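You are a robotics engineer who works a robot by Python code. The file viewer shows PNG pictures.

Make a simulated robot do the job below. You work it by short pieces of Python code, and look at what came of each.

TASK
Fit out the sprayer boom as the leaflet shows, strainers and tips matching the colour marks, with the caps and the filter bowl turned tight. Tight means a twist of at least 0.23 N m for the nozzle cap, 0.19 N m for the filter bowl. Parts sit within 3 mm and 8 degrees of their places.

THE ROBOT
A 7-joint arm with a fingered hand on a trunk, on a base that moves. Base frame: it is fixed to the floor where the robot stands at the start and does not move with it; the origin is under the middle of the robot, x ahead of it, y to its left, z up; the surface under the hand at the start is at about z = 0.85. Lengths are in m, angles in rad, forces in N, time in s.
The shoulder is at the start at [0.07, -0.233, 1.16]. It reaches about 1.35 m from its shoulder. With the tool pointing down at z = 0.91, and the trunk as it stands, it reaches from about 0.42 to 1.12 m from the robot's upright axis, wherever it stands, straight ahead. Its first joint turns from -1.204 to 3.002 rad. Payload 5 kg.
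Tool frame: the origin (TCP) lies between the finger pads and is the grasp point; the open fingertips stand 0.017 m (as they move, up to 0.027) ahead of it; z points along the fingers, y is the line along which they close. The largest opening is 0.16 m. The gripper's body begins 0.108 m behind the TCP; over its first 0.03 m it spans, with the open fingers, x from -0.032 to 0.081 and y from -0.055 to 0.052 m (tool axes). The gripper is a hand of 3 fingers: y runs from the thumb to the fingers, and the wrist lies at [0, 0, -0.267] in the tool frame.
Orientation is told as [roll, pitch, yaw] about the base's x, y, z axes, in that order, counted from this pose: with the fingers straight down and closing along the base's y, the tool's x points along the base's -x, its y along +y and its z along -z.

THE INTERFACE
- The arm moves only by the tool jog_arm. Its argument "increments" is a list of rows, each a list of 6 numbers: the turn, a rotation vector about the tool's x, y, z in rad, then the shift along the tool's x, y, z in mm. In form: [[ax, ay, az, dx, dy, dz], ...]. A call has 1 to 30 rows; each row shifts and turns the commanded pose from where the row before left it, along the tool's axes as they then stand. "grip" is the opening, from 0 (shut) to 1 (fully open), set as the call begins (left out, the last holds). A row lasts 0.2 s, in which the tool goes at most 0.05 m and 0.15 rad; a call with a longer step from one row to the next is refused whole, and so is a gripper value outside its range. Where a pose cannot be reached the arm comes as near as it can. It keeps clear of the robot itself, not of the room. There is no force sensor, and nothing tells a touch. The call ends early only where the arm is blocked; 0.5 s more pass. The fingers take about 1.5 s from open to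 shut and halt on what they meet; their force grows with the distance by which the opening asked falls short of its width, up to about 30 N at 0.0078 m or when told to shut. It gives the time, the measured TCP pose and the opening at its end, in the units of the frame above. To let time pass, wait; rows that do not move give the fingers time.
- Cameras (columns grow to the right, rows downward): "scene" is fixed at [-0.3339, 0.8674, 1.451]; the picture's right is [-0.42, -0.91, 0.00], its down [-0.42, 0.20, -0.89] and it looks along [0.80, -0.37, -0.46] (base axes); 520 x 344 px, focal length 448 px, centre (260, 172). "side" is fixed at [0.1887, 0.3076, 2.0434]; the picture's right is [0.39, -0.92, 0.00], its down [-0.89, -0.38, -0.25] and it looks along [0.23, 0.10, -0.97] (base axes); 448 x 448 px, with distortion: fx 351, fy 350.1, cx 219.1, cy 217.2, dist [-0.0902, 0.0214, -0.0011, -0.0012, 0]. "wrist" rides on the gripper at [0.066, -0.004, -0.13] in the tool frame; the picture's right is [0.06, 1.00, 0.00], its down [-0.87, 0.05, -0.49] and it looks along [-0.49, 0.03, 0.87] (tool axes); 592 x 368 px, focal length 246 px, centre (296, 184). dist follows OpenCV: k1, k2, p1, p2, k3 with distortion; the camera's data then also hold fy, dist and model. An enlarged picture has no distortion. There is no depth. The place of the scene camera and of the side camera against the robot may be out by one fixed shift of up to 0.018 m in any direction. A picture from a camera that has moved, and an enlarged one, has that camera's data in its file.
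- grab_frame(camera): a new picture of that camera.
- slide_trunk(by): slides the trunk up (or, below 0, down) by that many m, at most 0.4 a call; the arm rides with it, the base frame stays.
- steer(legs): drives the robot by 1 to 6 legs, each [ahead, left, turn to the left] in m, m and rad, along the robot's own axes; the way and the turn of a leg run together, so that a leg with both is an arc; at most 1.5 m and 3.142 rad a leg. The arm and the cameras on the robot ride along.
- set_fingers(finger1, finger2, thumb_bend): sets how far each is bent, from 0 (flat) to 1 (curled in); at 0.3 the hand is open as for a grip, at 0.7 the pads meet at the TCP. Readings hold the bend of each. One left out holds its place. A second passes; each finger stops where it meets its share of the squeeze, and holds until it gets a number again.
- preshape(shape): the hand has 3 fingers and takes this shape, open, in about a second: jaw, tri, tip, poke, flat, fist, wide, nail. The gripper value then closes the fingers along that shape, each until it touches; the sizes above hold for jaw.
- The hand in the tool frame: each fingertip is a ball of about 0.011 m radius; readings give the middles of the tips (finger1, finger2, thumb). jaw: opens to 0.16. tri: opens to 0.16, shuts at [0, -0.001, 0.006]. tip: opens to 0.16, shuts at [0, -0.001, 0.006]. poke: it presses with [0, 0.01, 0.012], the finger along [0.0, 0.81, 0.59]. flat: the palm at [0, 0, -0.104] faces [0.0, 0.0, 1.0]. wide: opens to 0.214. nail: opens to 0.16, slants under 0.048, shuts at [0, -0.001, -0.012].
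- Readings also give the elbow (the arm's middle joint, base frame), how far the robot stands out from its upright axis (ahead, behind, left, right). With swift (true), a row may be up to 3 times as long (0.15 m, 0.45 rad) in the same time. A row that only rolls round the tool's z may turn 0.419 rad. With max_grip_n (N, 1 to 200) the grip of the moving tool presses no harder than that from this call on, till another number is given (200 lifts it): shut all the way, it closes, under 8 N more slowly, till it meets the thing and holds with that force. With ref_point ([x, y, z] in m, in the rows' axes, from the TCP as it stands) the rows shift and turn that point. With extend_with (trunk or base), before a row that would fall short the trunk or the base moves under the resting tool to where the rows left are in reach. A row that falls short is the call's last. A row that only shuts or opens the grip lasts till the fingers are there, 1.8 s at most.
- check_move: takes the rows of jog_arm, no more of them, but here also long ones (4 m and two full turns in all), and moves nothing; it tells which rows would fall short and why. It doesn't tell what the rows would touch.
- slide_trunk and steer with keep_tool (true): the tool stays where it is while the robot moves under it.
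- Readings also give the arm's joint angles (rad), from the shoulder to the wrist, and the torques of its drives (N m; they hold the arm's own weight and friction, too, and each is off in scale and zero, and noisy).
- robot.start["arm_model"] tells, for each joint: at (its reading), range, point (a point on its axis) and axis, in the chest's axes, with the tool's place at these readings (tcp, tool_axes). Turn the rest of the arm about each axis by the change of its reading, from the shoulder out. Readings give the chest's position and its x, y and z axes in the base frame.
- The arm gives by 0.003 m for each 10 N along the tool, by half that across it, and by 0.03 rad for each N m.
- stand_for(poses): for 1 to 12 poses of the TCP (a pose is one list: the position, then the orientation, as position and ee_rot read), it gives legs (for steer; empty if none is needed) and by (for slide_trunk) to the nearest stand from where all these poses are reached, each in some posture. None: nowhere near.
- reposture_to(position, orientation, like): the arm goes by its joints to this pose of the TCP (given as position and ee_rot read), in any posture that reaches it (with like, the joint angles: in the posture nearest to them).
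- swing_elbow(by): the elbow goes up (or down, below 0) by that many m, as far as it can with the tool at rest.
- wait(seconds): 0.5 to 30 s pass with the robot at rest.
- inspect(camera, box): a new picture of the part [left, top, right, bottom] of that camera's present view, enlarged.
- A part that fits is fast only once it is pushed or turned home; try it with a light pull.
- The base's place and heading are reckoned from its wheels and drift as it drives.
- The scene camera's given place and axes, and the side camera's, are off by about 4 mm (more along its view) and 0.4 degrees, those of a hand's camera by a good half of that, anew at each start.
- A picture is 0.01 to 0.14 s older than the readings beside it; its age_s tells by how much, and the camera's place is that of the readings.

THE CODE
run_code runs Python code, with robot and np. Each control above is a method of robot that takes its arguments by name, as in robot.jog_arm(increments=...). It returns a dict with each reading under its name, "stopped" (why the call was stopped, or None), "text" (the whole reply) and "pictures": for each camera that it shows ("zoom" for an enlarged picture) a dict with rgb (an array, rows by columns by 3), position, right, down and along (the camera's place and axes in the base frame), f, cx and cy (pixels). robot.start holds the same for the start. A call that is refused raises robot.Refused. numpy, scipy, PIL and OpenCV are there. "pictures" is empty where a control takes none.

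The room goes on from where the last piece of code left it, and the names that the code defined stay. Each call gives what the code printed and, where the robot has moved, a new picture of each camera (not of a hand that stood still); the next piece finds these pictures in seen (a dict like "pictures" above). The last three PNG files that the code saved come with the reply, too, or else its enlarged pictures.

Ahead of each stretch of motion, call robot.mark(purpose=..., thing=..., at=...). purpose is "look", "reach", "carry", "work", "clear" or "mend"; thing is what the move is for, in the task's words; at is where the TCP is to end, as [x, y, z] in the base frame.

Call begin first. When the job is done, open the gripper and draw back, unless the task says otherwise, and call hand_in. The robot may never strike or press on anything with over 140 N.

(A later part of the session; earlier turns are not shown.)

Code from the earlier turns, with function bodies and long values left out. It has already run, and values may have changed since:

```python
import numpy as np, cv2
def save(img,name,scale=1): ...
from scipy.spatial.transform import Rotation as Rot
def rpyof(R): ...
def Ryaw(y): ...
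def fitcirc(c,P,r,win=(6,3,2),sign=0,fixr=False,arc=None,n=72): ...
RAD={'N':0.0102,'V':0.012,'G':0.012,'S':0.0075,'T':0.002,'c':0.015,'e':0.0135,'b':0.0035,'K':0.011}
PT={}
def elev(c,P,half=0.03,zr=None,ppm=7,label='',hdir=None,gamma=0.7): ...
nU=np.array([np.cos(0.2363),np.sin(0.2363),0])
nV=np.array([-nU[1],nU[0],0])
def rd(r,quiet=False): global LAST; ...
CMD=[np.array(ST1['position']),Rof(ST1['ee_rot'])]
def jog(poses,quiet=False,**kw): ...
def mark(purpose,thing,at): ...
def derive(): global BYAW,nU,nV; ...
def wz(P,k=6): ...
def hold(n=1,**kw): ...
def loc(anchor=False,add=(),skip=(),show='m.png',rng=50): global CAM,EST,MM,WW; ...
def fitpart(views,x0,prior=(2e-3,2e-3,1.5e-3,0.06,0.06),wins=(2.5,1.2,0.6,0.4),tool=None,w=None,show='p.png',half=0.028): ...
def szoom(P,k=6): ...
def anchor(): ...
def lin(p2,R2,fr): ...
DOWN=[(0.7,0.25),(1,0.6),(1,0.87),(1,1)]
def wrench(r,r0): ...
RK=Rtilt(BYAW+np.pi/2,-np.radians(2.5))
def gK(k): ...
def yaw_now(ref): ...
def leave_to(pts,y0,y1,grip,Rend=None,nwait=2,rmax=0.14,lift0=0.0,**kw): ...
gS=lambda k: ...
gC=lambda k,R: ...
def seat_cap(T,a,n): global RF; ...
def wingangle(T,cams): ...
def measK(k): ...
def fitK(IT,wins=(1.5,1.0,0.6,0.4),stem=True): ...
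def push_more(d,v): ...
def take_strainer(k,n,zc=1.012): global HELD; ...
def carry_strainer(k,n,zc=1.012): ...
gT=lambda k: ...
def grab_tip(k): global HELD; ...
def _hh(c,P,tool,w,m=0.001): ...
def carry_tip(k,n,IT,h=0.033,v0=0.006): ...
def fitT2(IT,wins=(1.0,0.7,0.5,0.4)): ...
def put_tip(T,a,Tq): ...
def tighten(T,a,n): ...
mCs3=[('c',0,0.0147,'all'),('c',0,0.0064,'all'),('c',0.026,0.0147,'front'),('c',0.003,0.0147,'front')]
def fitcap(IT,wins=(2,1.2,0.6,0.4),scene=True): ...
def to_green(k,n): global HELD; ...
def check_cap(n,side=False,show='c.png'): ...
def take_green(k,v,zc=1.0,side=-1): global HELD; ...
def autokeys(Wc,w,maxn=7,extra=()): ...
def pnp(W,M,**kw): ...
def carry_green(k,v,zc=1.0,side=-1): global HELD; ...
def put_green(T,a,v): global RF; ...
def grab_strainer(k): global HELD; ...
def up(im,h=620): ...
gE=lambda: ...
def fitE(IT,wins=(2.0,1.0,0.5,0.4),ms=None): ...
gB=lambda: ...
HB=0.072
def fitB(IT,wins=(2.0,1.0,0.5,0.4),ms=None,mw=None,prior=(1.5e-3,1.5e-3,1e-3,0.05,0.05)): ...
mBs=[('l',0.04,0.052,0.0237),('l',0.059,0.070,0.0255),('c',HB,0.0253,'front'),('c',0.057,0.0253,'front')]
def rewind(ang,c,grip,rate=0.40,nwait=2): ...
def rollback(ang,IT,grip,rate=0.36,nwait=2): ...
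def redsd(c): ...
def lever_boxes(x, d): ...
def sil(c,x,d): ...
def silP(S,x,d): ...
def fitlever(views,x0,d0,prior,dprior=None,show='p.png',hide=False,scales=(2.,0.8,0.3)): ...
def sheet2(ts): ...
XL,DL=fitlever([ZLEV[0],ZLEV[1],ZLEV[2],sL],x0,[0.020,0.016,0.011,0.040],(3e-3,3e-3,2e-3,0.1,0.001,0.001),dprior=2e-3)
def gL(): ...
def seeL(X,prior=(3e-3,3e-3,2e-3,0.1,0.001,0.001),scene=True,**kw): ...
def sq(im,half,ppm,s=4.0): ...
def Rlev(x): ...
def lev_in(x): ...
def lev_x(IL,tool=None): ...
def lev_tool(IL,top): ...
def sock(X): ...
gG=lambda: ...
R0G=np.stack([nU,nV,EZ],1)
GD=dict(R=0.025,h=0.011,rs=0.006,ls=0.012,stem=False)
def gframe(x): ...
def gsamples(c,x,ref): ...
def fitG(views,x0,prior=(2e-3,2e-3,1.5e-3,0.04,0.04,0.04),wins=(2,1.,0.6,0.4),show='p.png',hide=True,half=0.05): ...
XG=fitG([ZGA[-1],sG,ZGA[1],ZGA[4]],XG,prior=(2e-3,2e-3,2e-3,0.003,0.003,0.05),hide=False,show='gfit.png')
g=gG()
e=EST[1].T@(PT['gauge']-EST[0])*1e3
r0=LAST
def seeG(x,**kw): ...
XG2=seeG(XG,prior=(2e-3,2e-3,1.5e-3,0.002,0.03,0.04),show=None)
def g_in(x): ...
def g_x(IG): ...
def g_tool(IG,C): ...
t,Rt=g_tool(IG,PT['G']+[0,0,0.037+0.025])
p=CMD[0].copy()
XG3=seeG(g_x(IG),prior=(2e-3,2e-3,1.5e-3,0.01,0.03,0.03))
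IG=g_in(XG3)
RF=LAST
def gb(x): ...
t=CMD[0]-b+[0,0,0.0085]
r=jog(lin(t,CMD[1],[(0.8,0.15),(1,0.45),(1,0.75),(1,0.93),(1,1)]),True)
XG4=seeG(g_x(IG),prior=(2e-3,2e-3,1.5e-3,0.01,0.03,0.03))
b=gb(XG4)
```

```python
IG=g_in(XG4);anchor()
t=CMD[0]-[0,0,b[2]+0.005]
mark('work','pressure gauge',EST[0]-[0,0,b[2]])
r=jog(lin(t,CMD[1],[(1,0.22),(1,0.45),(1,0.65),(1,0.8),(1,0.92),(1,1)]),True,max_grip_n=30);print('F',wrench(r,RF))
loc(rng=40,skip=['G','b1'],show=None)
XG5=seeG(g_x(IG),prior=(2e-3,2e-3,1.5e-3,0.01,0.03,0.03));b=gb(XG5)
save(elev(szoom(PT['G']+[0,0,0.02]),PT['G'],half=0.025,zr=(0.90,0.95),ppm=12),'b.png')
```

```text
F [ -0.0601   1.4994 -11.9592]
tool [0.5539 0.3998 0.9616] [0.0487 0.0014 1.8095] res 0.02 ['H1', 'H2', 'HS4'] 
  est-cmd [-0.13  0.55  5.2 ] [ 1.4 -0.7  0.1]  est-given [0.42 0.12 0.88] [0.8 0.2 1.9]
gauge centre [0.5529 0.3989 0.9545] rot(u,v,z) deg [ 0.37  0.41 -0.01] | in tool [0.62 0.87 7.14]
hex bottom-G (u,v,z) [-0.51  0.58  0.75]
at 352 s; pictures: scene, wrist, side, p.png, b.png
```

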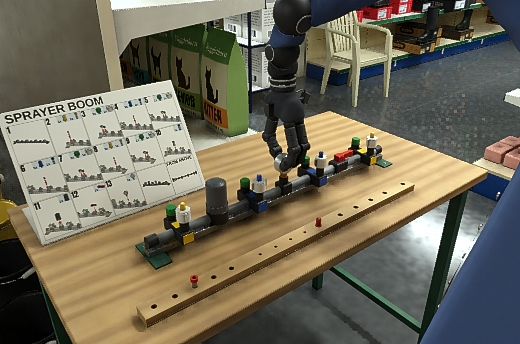

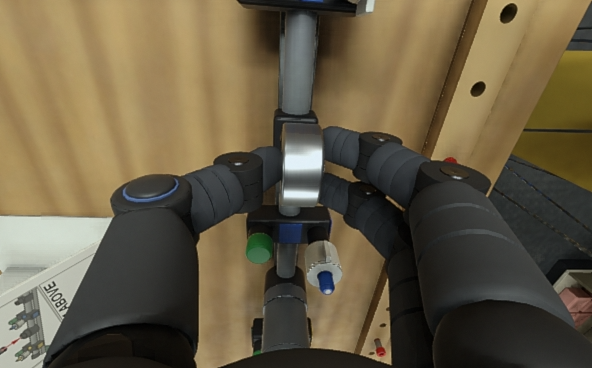

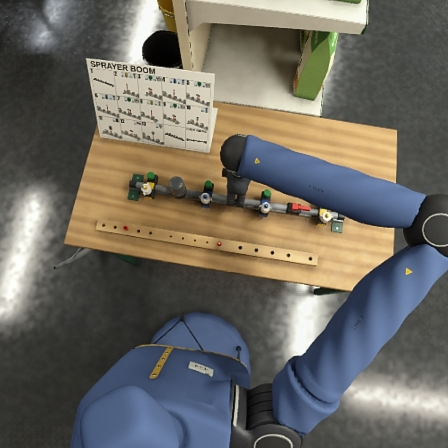

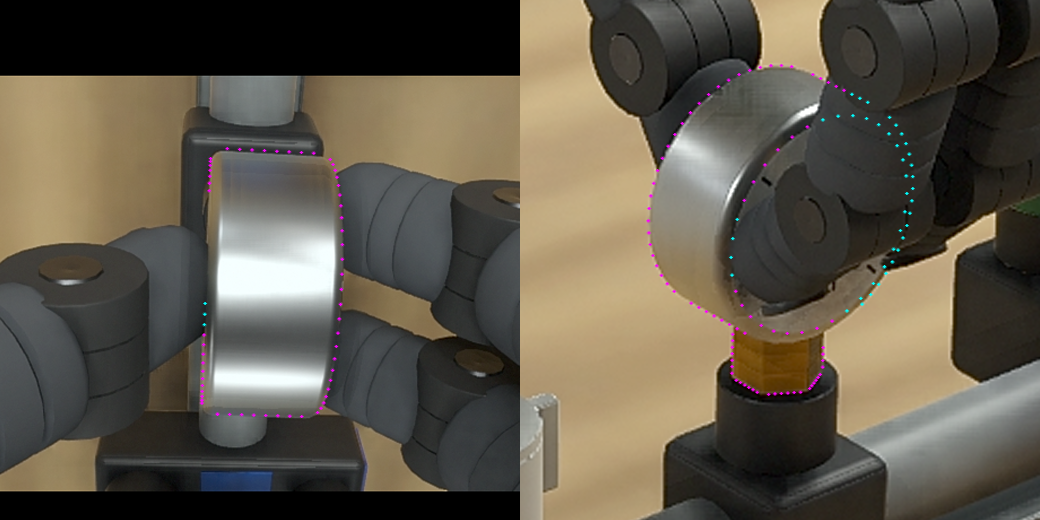

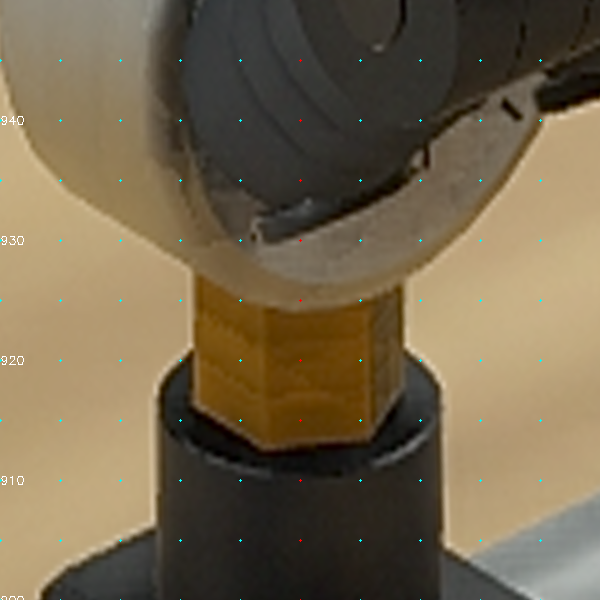

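```python
IG=g_in(XG5)
r=jog(lin(CMD[0]-[0,0,0.003],CMD[1],[(1,0.6),(1,1)]),True);print('F',wrench(r,RF))
loc(rng=40,skip=['G','b1'],show=None)
XG6=seeG(g_x(IG),prior=(2e-3,2e-3,1.5e-3,0.01,0.03,0.03),show=None);b=gb(XG6)
save(elev(szoom(PT['G']+[0,0,0.02]),PT['G'],half=0.025,zr=(0.90,0.95),ppm=12),'b.png')
```

```text
F [  0.6915   3.68   -19.4637]
tool [0.5542 0.3999 0.9611] [0.0495 0.0012 1.8089] res 0.02 ['H1', 'H2', 'HS4'] 
  est-cmd [0.09 0.64 7.7 ] [ 1.5  0.1 -0.5]  est-given [0.43 0.1  0.76] [0.8 0.2 1.7]
gauge centre [0.5532 0.3988 0.9544] rot(u,v,z) deg [ 0.61  0.93 -0.25] | in tool [0.83 0.83 6.77]
hex bottom-G (u,v,z) [-0.56  0.57  0.63]
at 353 s; pictures: scene, wrist, side, b.png
```

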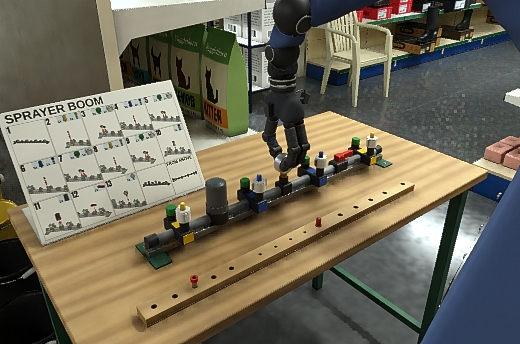

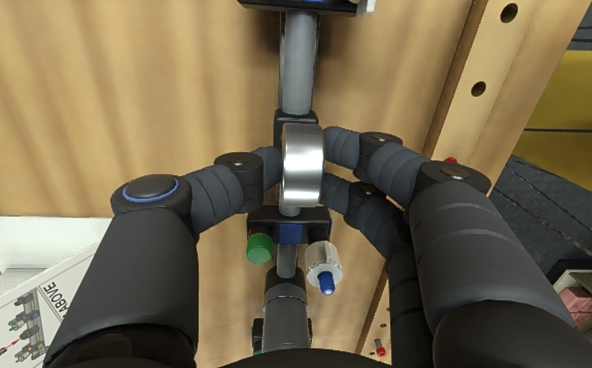

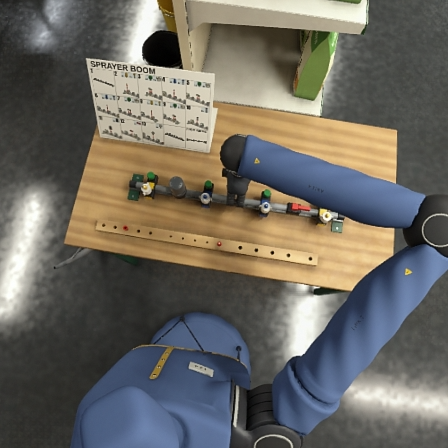

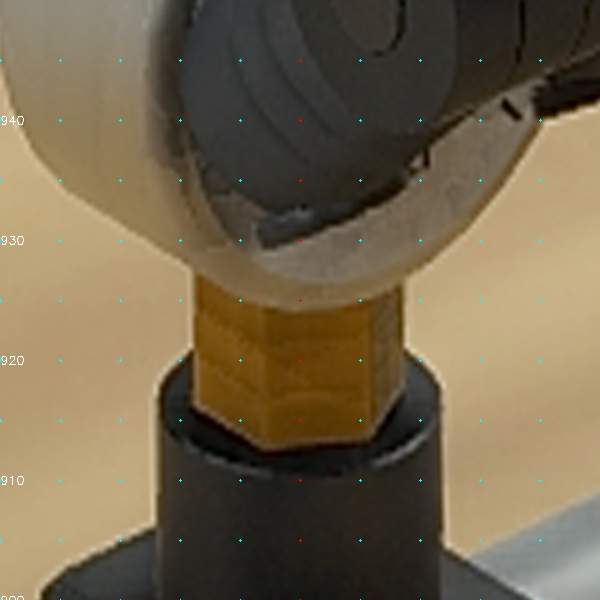

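```python
p=CMD[0].copy();end=np.r_[(p-nU*0.10-nV*0.10)[:2],1.15]
mark('clear','pressure gauge',end)
r=leave_to([np.r_[p[:2],1.10],end],yaw_now(1.8),BYAW+np.pi/2,0.6,Rend=Ryaw(BYAW+np.pi/2),lift0=0.007,blend=[0.05],nwait=3,vmax=0.04,v0=0.008,slow0=0.01,rspan=(0.4,1))
HELD=False
def up(im,h): return cv2.resize(im,(int(im.shape[1]*h/im.shape[0]),h),interpolation=cv2.INTER_CUBIC)
zs=[szoom((PT['N1']+PT['F'])/2+[0,0,0.0],4)['rgb'],szoom((PT['N2']+PT['G'])/2+[0,0,0.01],4.5)['rgb'],szoom(PT['st']+[0,0,0.005],4.5)['rgb'],robot.inspect(camera='scene',box=[120,110,430,330])['pictures']['zoom']['rgb']]
zs=[cv2.resize(z,(860,570),interpolation=cv2.INTER_CUBIC) for z in zs]
save(np.vstack([np.hstack(zs[:2]),np.hstack(zs[2:])]),'final1.png')
save(up(robot.inspect(camera='side',box=[100,150,370,280])['pictures']['zoom']['rgb'],620),'final2.png')
```

```text
t 355.7 pos [0.4775, 0.2769, 1.1496] rot [-0.002, -0.003, 1.806] w 0.0938 stopped None
   err [-2.8 -1.8 -0.4] [ 3.4 -1.2 -1. ] q [2.608, 0.641, -2.11, 2.131, -1.272, 0.744, -0.166] tau [29.8, -13.71, 14.62, -9.99, -0.12, 0.02, 0.02]
   tips [[0.0146, 0.0578, 0.006], [-0.0146, 0.0582, 0.007], [0.0001, -0.0602, 0.0047]] [0.46, 0.46, 0.47] chest [-0.1261, 0.2995, 1.1588]
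at 356 s; pictures: scene, wrist, side, final1.png, final2.png
```

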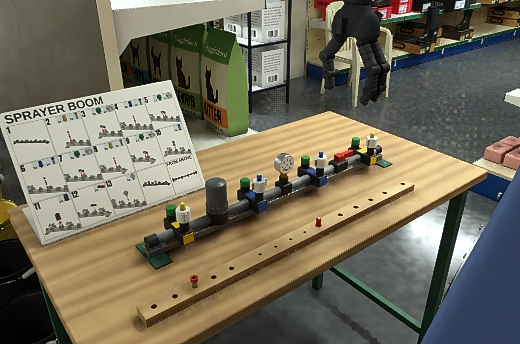

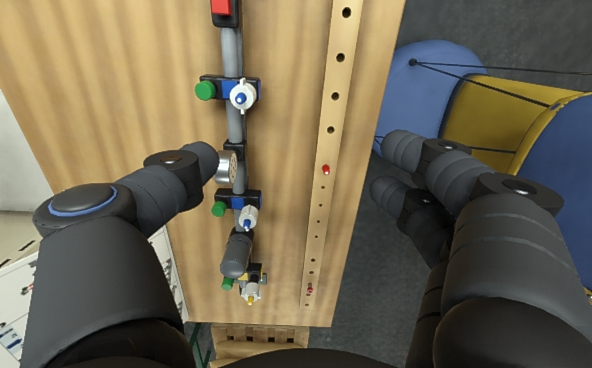

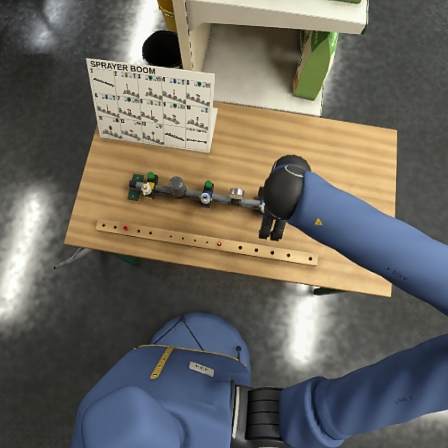

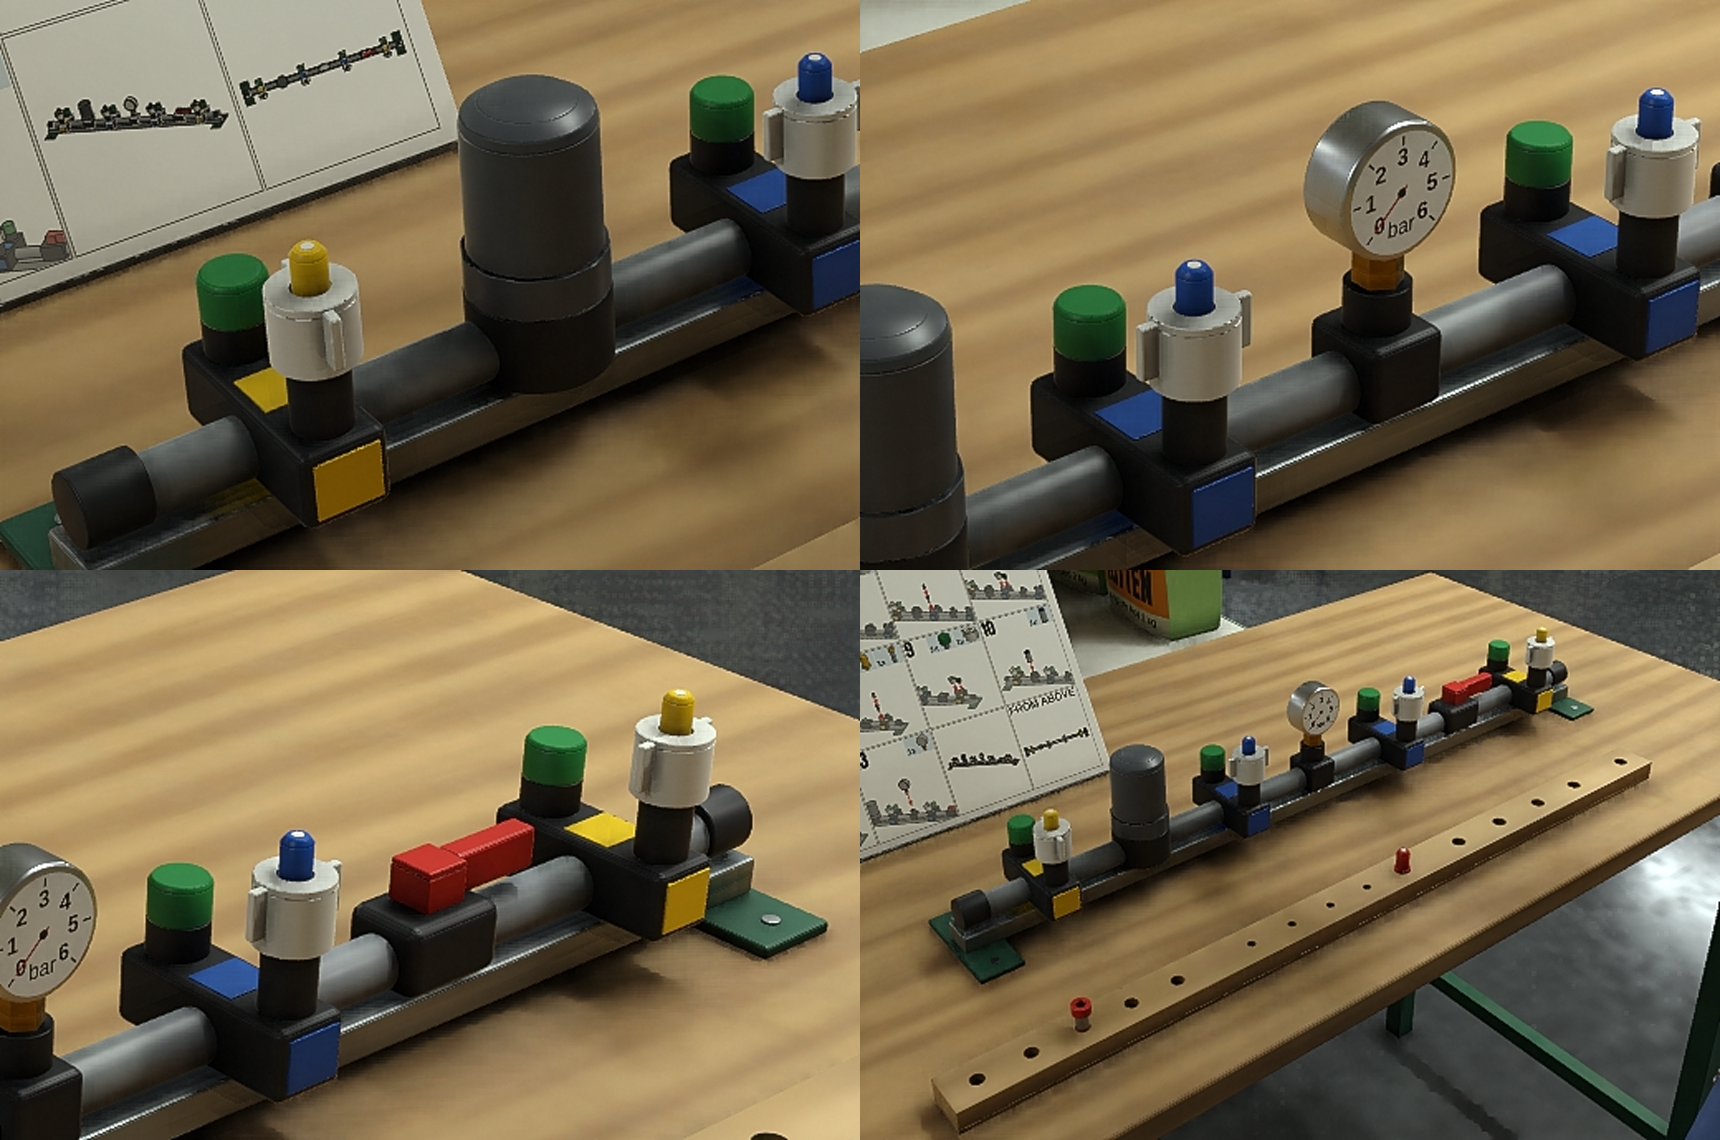

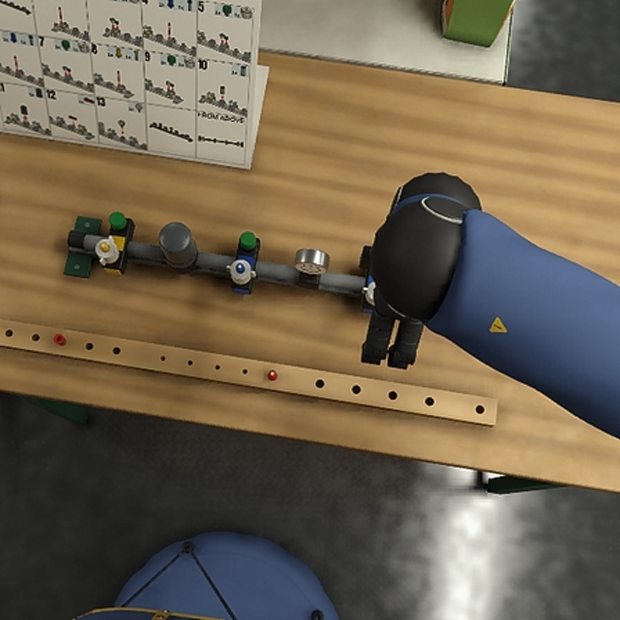

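```python
import io,contextlib
def q(f):
    with contextlib.redirect_stdout(io.StringIO()): return f()
for n in ['N1','N2','N3','N4']:
    T0=PT[n]+[0,0,0.0144];s=szoom(T0)
    T_,a_=q(lambda:fitpart([(s,mCs3+[('l',0.004,0.025,0.0147)])],np.r_[T0,0,0],prior=(.1e-3,.1e-3,2e-3,0.01,0.01),wins=(1.5,0.8,0.4),half=0.026,w=0.3,show=None))
    print(n,'cap top over nozzle mm',((T_-PT[n])*1e3).round(2),'lean',np.degrees(a_[:2]).round(1))
ims=[elev(szoom(PT[v]),PT[v],half=0.018,zr=(0.895,0.94),ppm=10,label=v) for v in ['V1','V2','V3','V4']]
save(np.hstack([i_[:450,:360] for i_ in ims]),'greens.png')
Tb,ab=q(lambda:fitpart([(szoom(PT['F']+[0,0,0.02],5),mBs+[('c',0,0.017,'all'),('l',0.012,0.04,0.0237)])],np.r_[PT['F']+[0,0,HB-0.0135],0,0],prior=(.2e-3,.2e-3,2e-3,0.02,0.02),wins=(1.5,0.8,0.4),half=0.05,w=0.3,show=None));print('bowl bottom-F',((Tb+HB*ab-PT['F'])*1e3).round(2))
XLf,_=fitlever([szoom(PT['st']-nV*0.02)],np.r_[PT['st']+[0,0,0.003],BYAW-np.pi/2,0,0],DL,(.3e-3,.3e-3,2e-3,0.1,0.06,0.06),show=None);sock(XLf)
loc(rng=40,skip=['G','b1'],show=None)
xg=np.r_[PT['G']+[0,0,0.037],0,0,0]
XGf=fitG([wz(xg[:3],4),szoom(xg[:3]-[0,0,0.01])],xg,prior=(1e-3,1e-3,1.5e-3,0.03,0.03,0.1),show='gfin.png');gb(XGf)
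for k in ('S3','T5'):
    z=szoom(PT[k]);P,rr,e=fitcirc(z,PT[k],RAD[k[0]],win=(3,2));print(k,((P-PT[k])*1e3).round(1))
```

```text
N1 cap top over nozzle mm [ 0.01  0.03 14.3 ] lean [ 0.6 -0.1]
N2 cap top over nozzle mm [-0.01 -0.03 14.33] lean [ 1.1 -0.6]
N3 cap top over nozzle mm [ 0.01  0.   14.23] lean [ 0.1 -0.7]
N4 cap top over nozzle mm [ 0.01  0.   14.21] lean [ 0.5 -0.6]
bowl bottom-F [ -0.77   0.12 -13.18]
hub top [0.5999 0.2042 0.9177] arm yaw deg -77.88 lean [-1.   -2.32] dims [19.86 16.11 10.88 41.49]
socket-st (u,v,z) [  0.46  -0.51 -13.08] yaw err deg -1.41
tool [0.4798 0.2794 1.1497] [-0.0017 -0.0047  1.8087] res 0.12 ['H2', 'H3', 'H1', 'T5', 'H4', 'HT3'] 
  est-cmd [-0.45  0.7  -0.3 ] [ 5.  -0.6  1.7]  est-given [ 0.19  1.44 -0.11] [ 0.6 -1.7  0.2]
gauge centre [0.5529 0.3989 0.9544] rot(u,v,z) deg [-0.16 -0.16  0.19] | in tool [-98.06 -98.87 195.95]
hex bottom-G (u,v,z) [-0.16  0.24  0.65]
S3 [0.1 0.1 0. ]
T5 [0.1 0.  0. ]
at 356 s; pictures: greens.png, gfin.png
```

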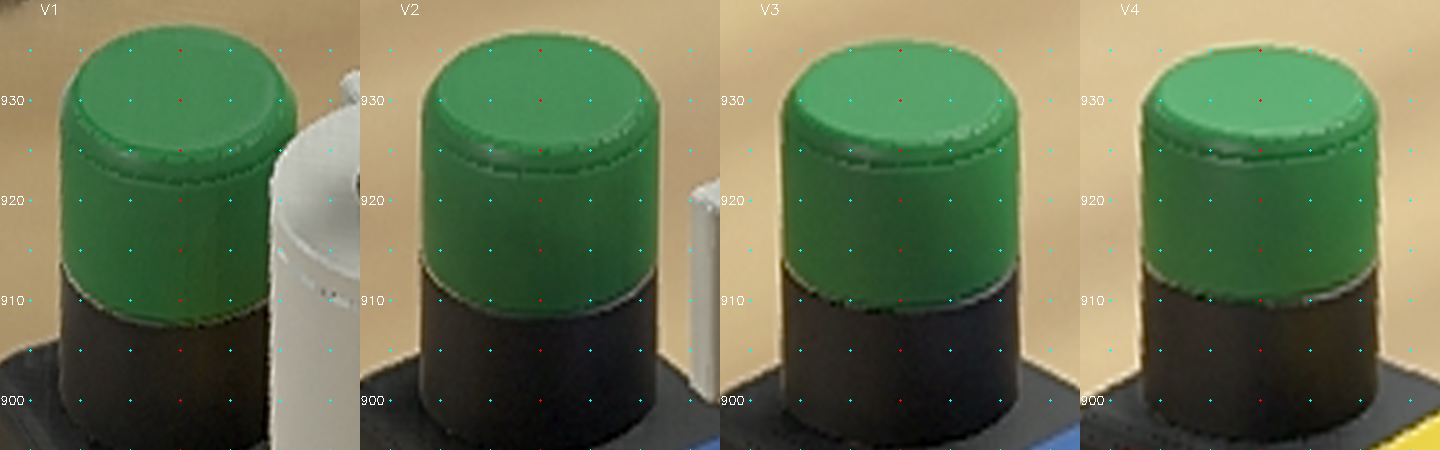

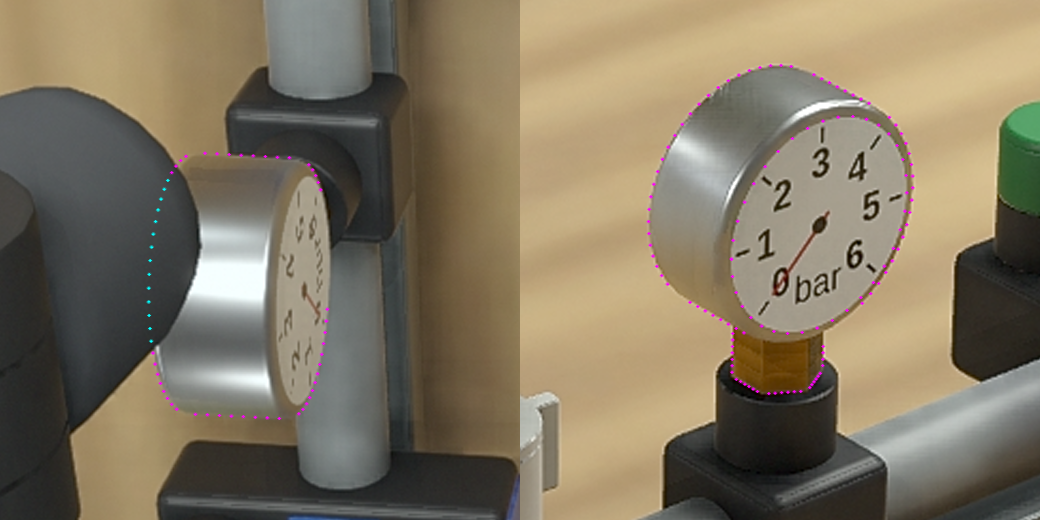

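Request:
hand_in()

```text
Handed in.
```

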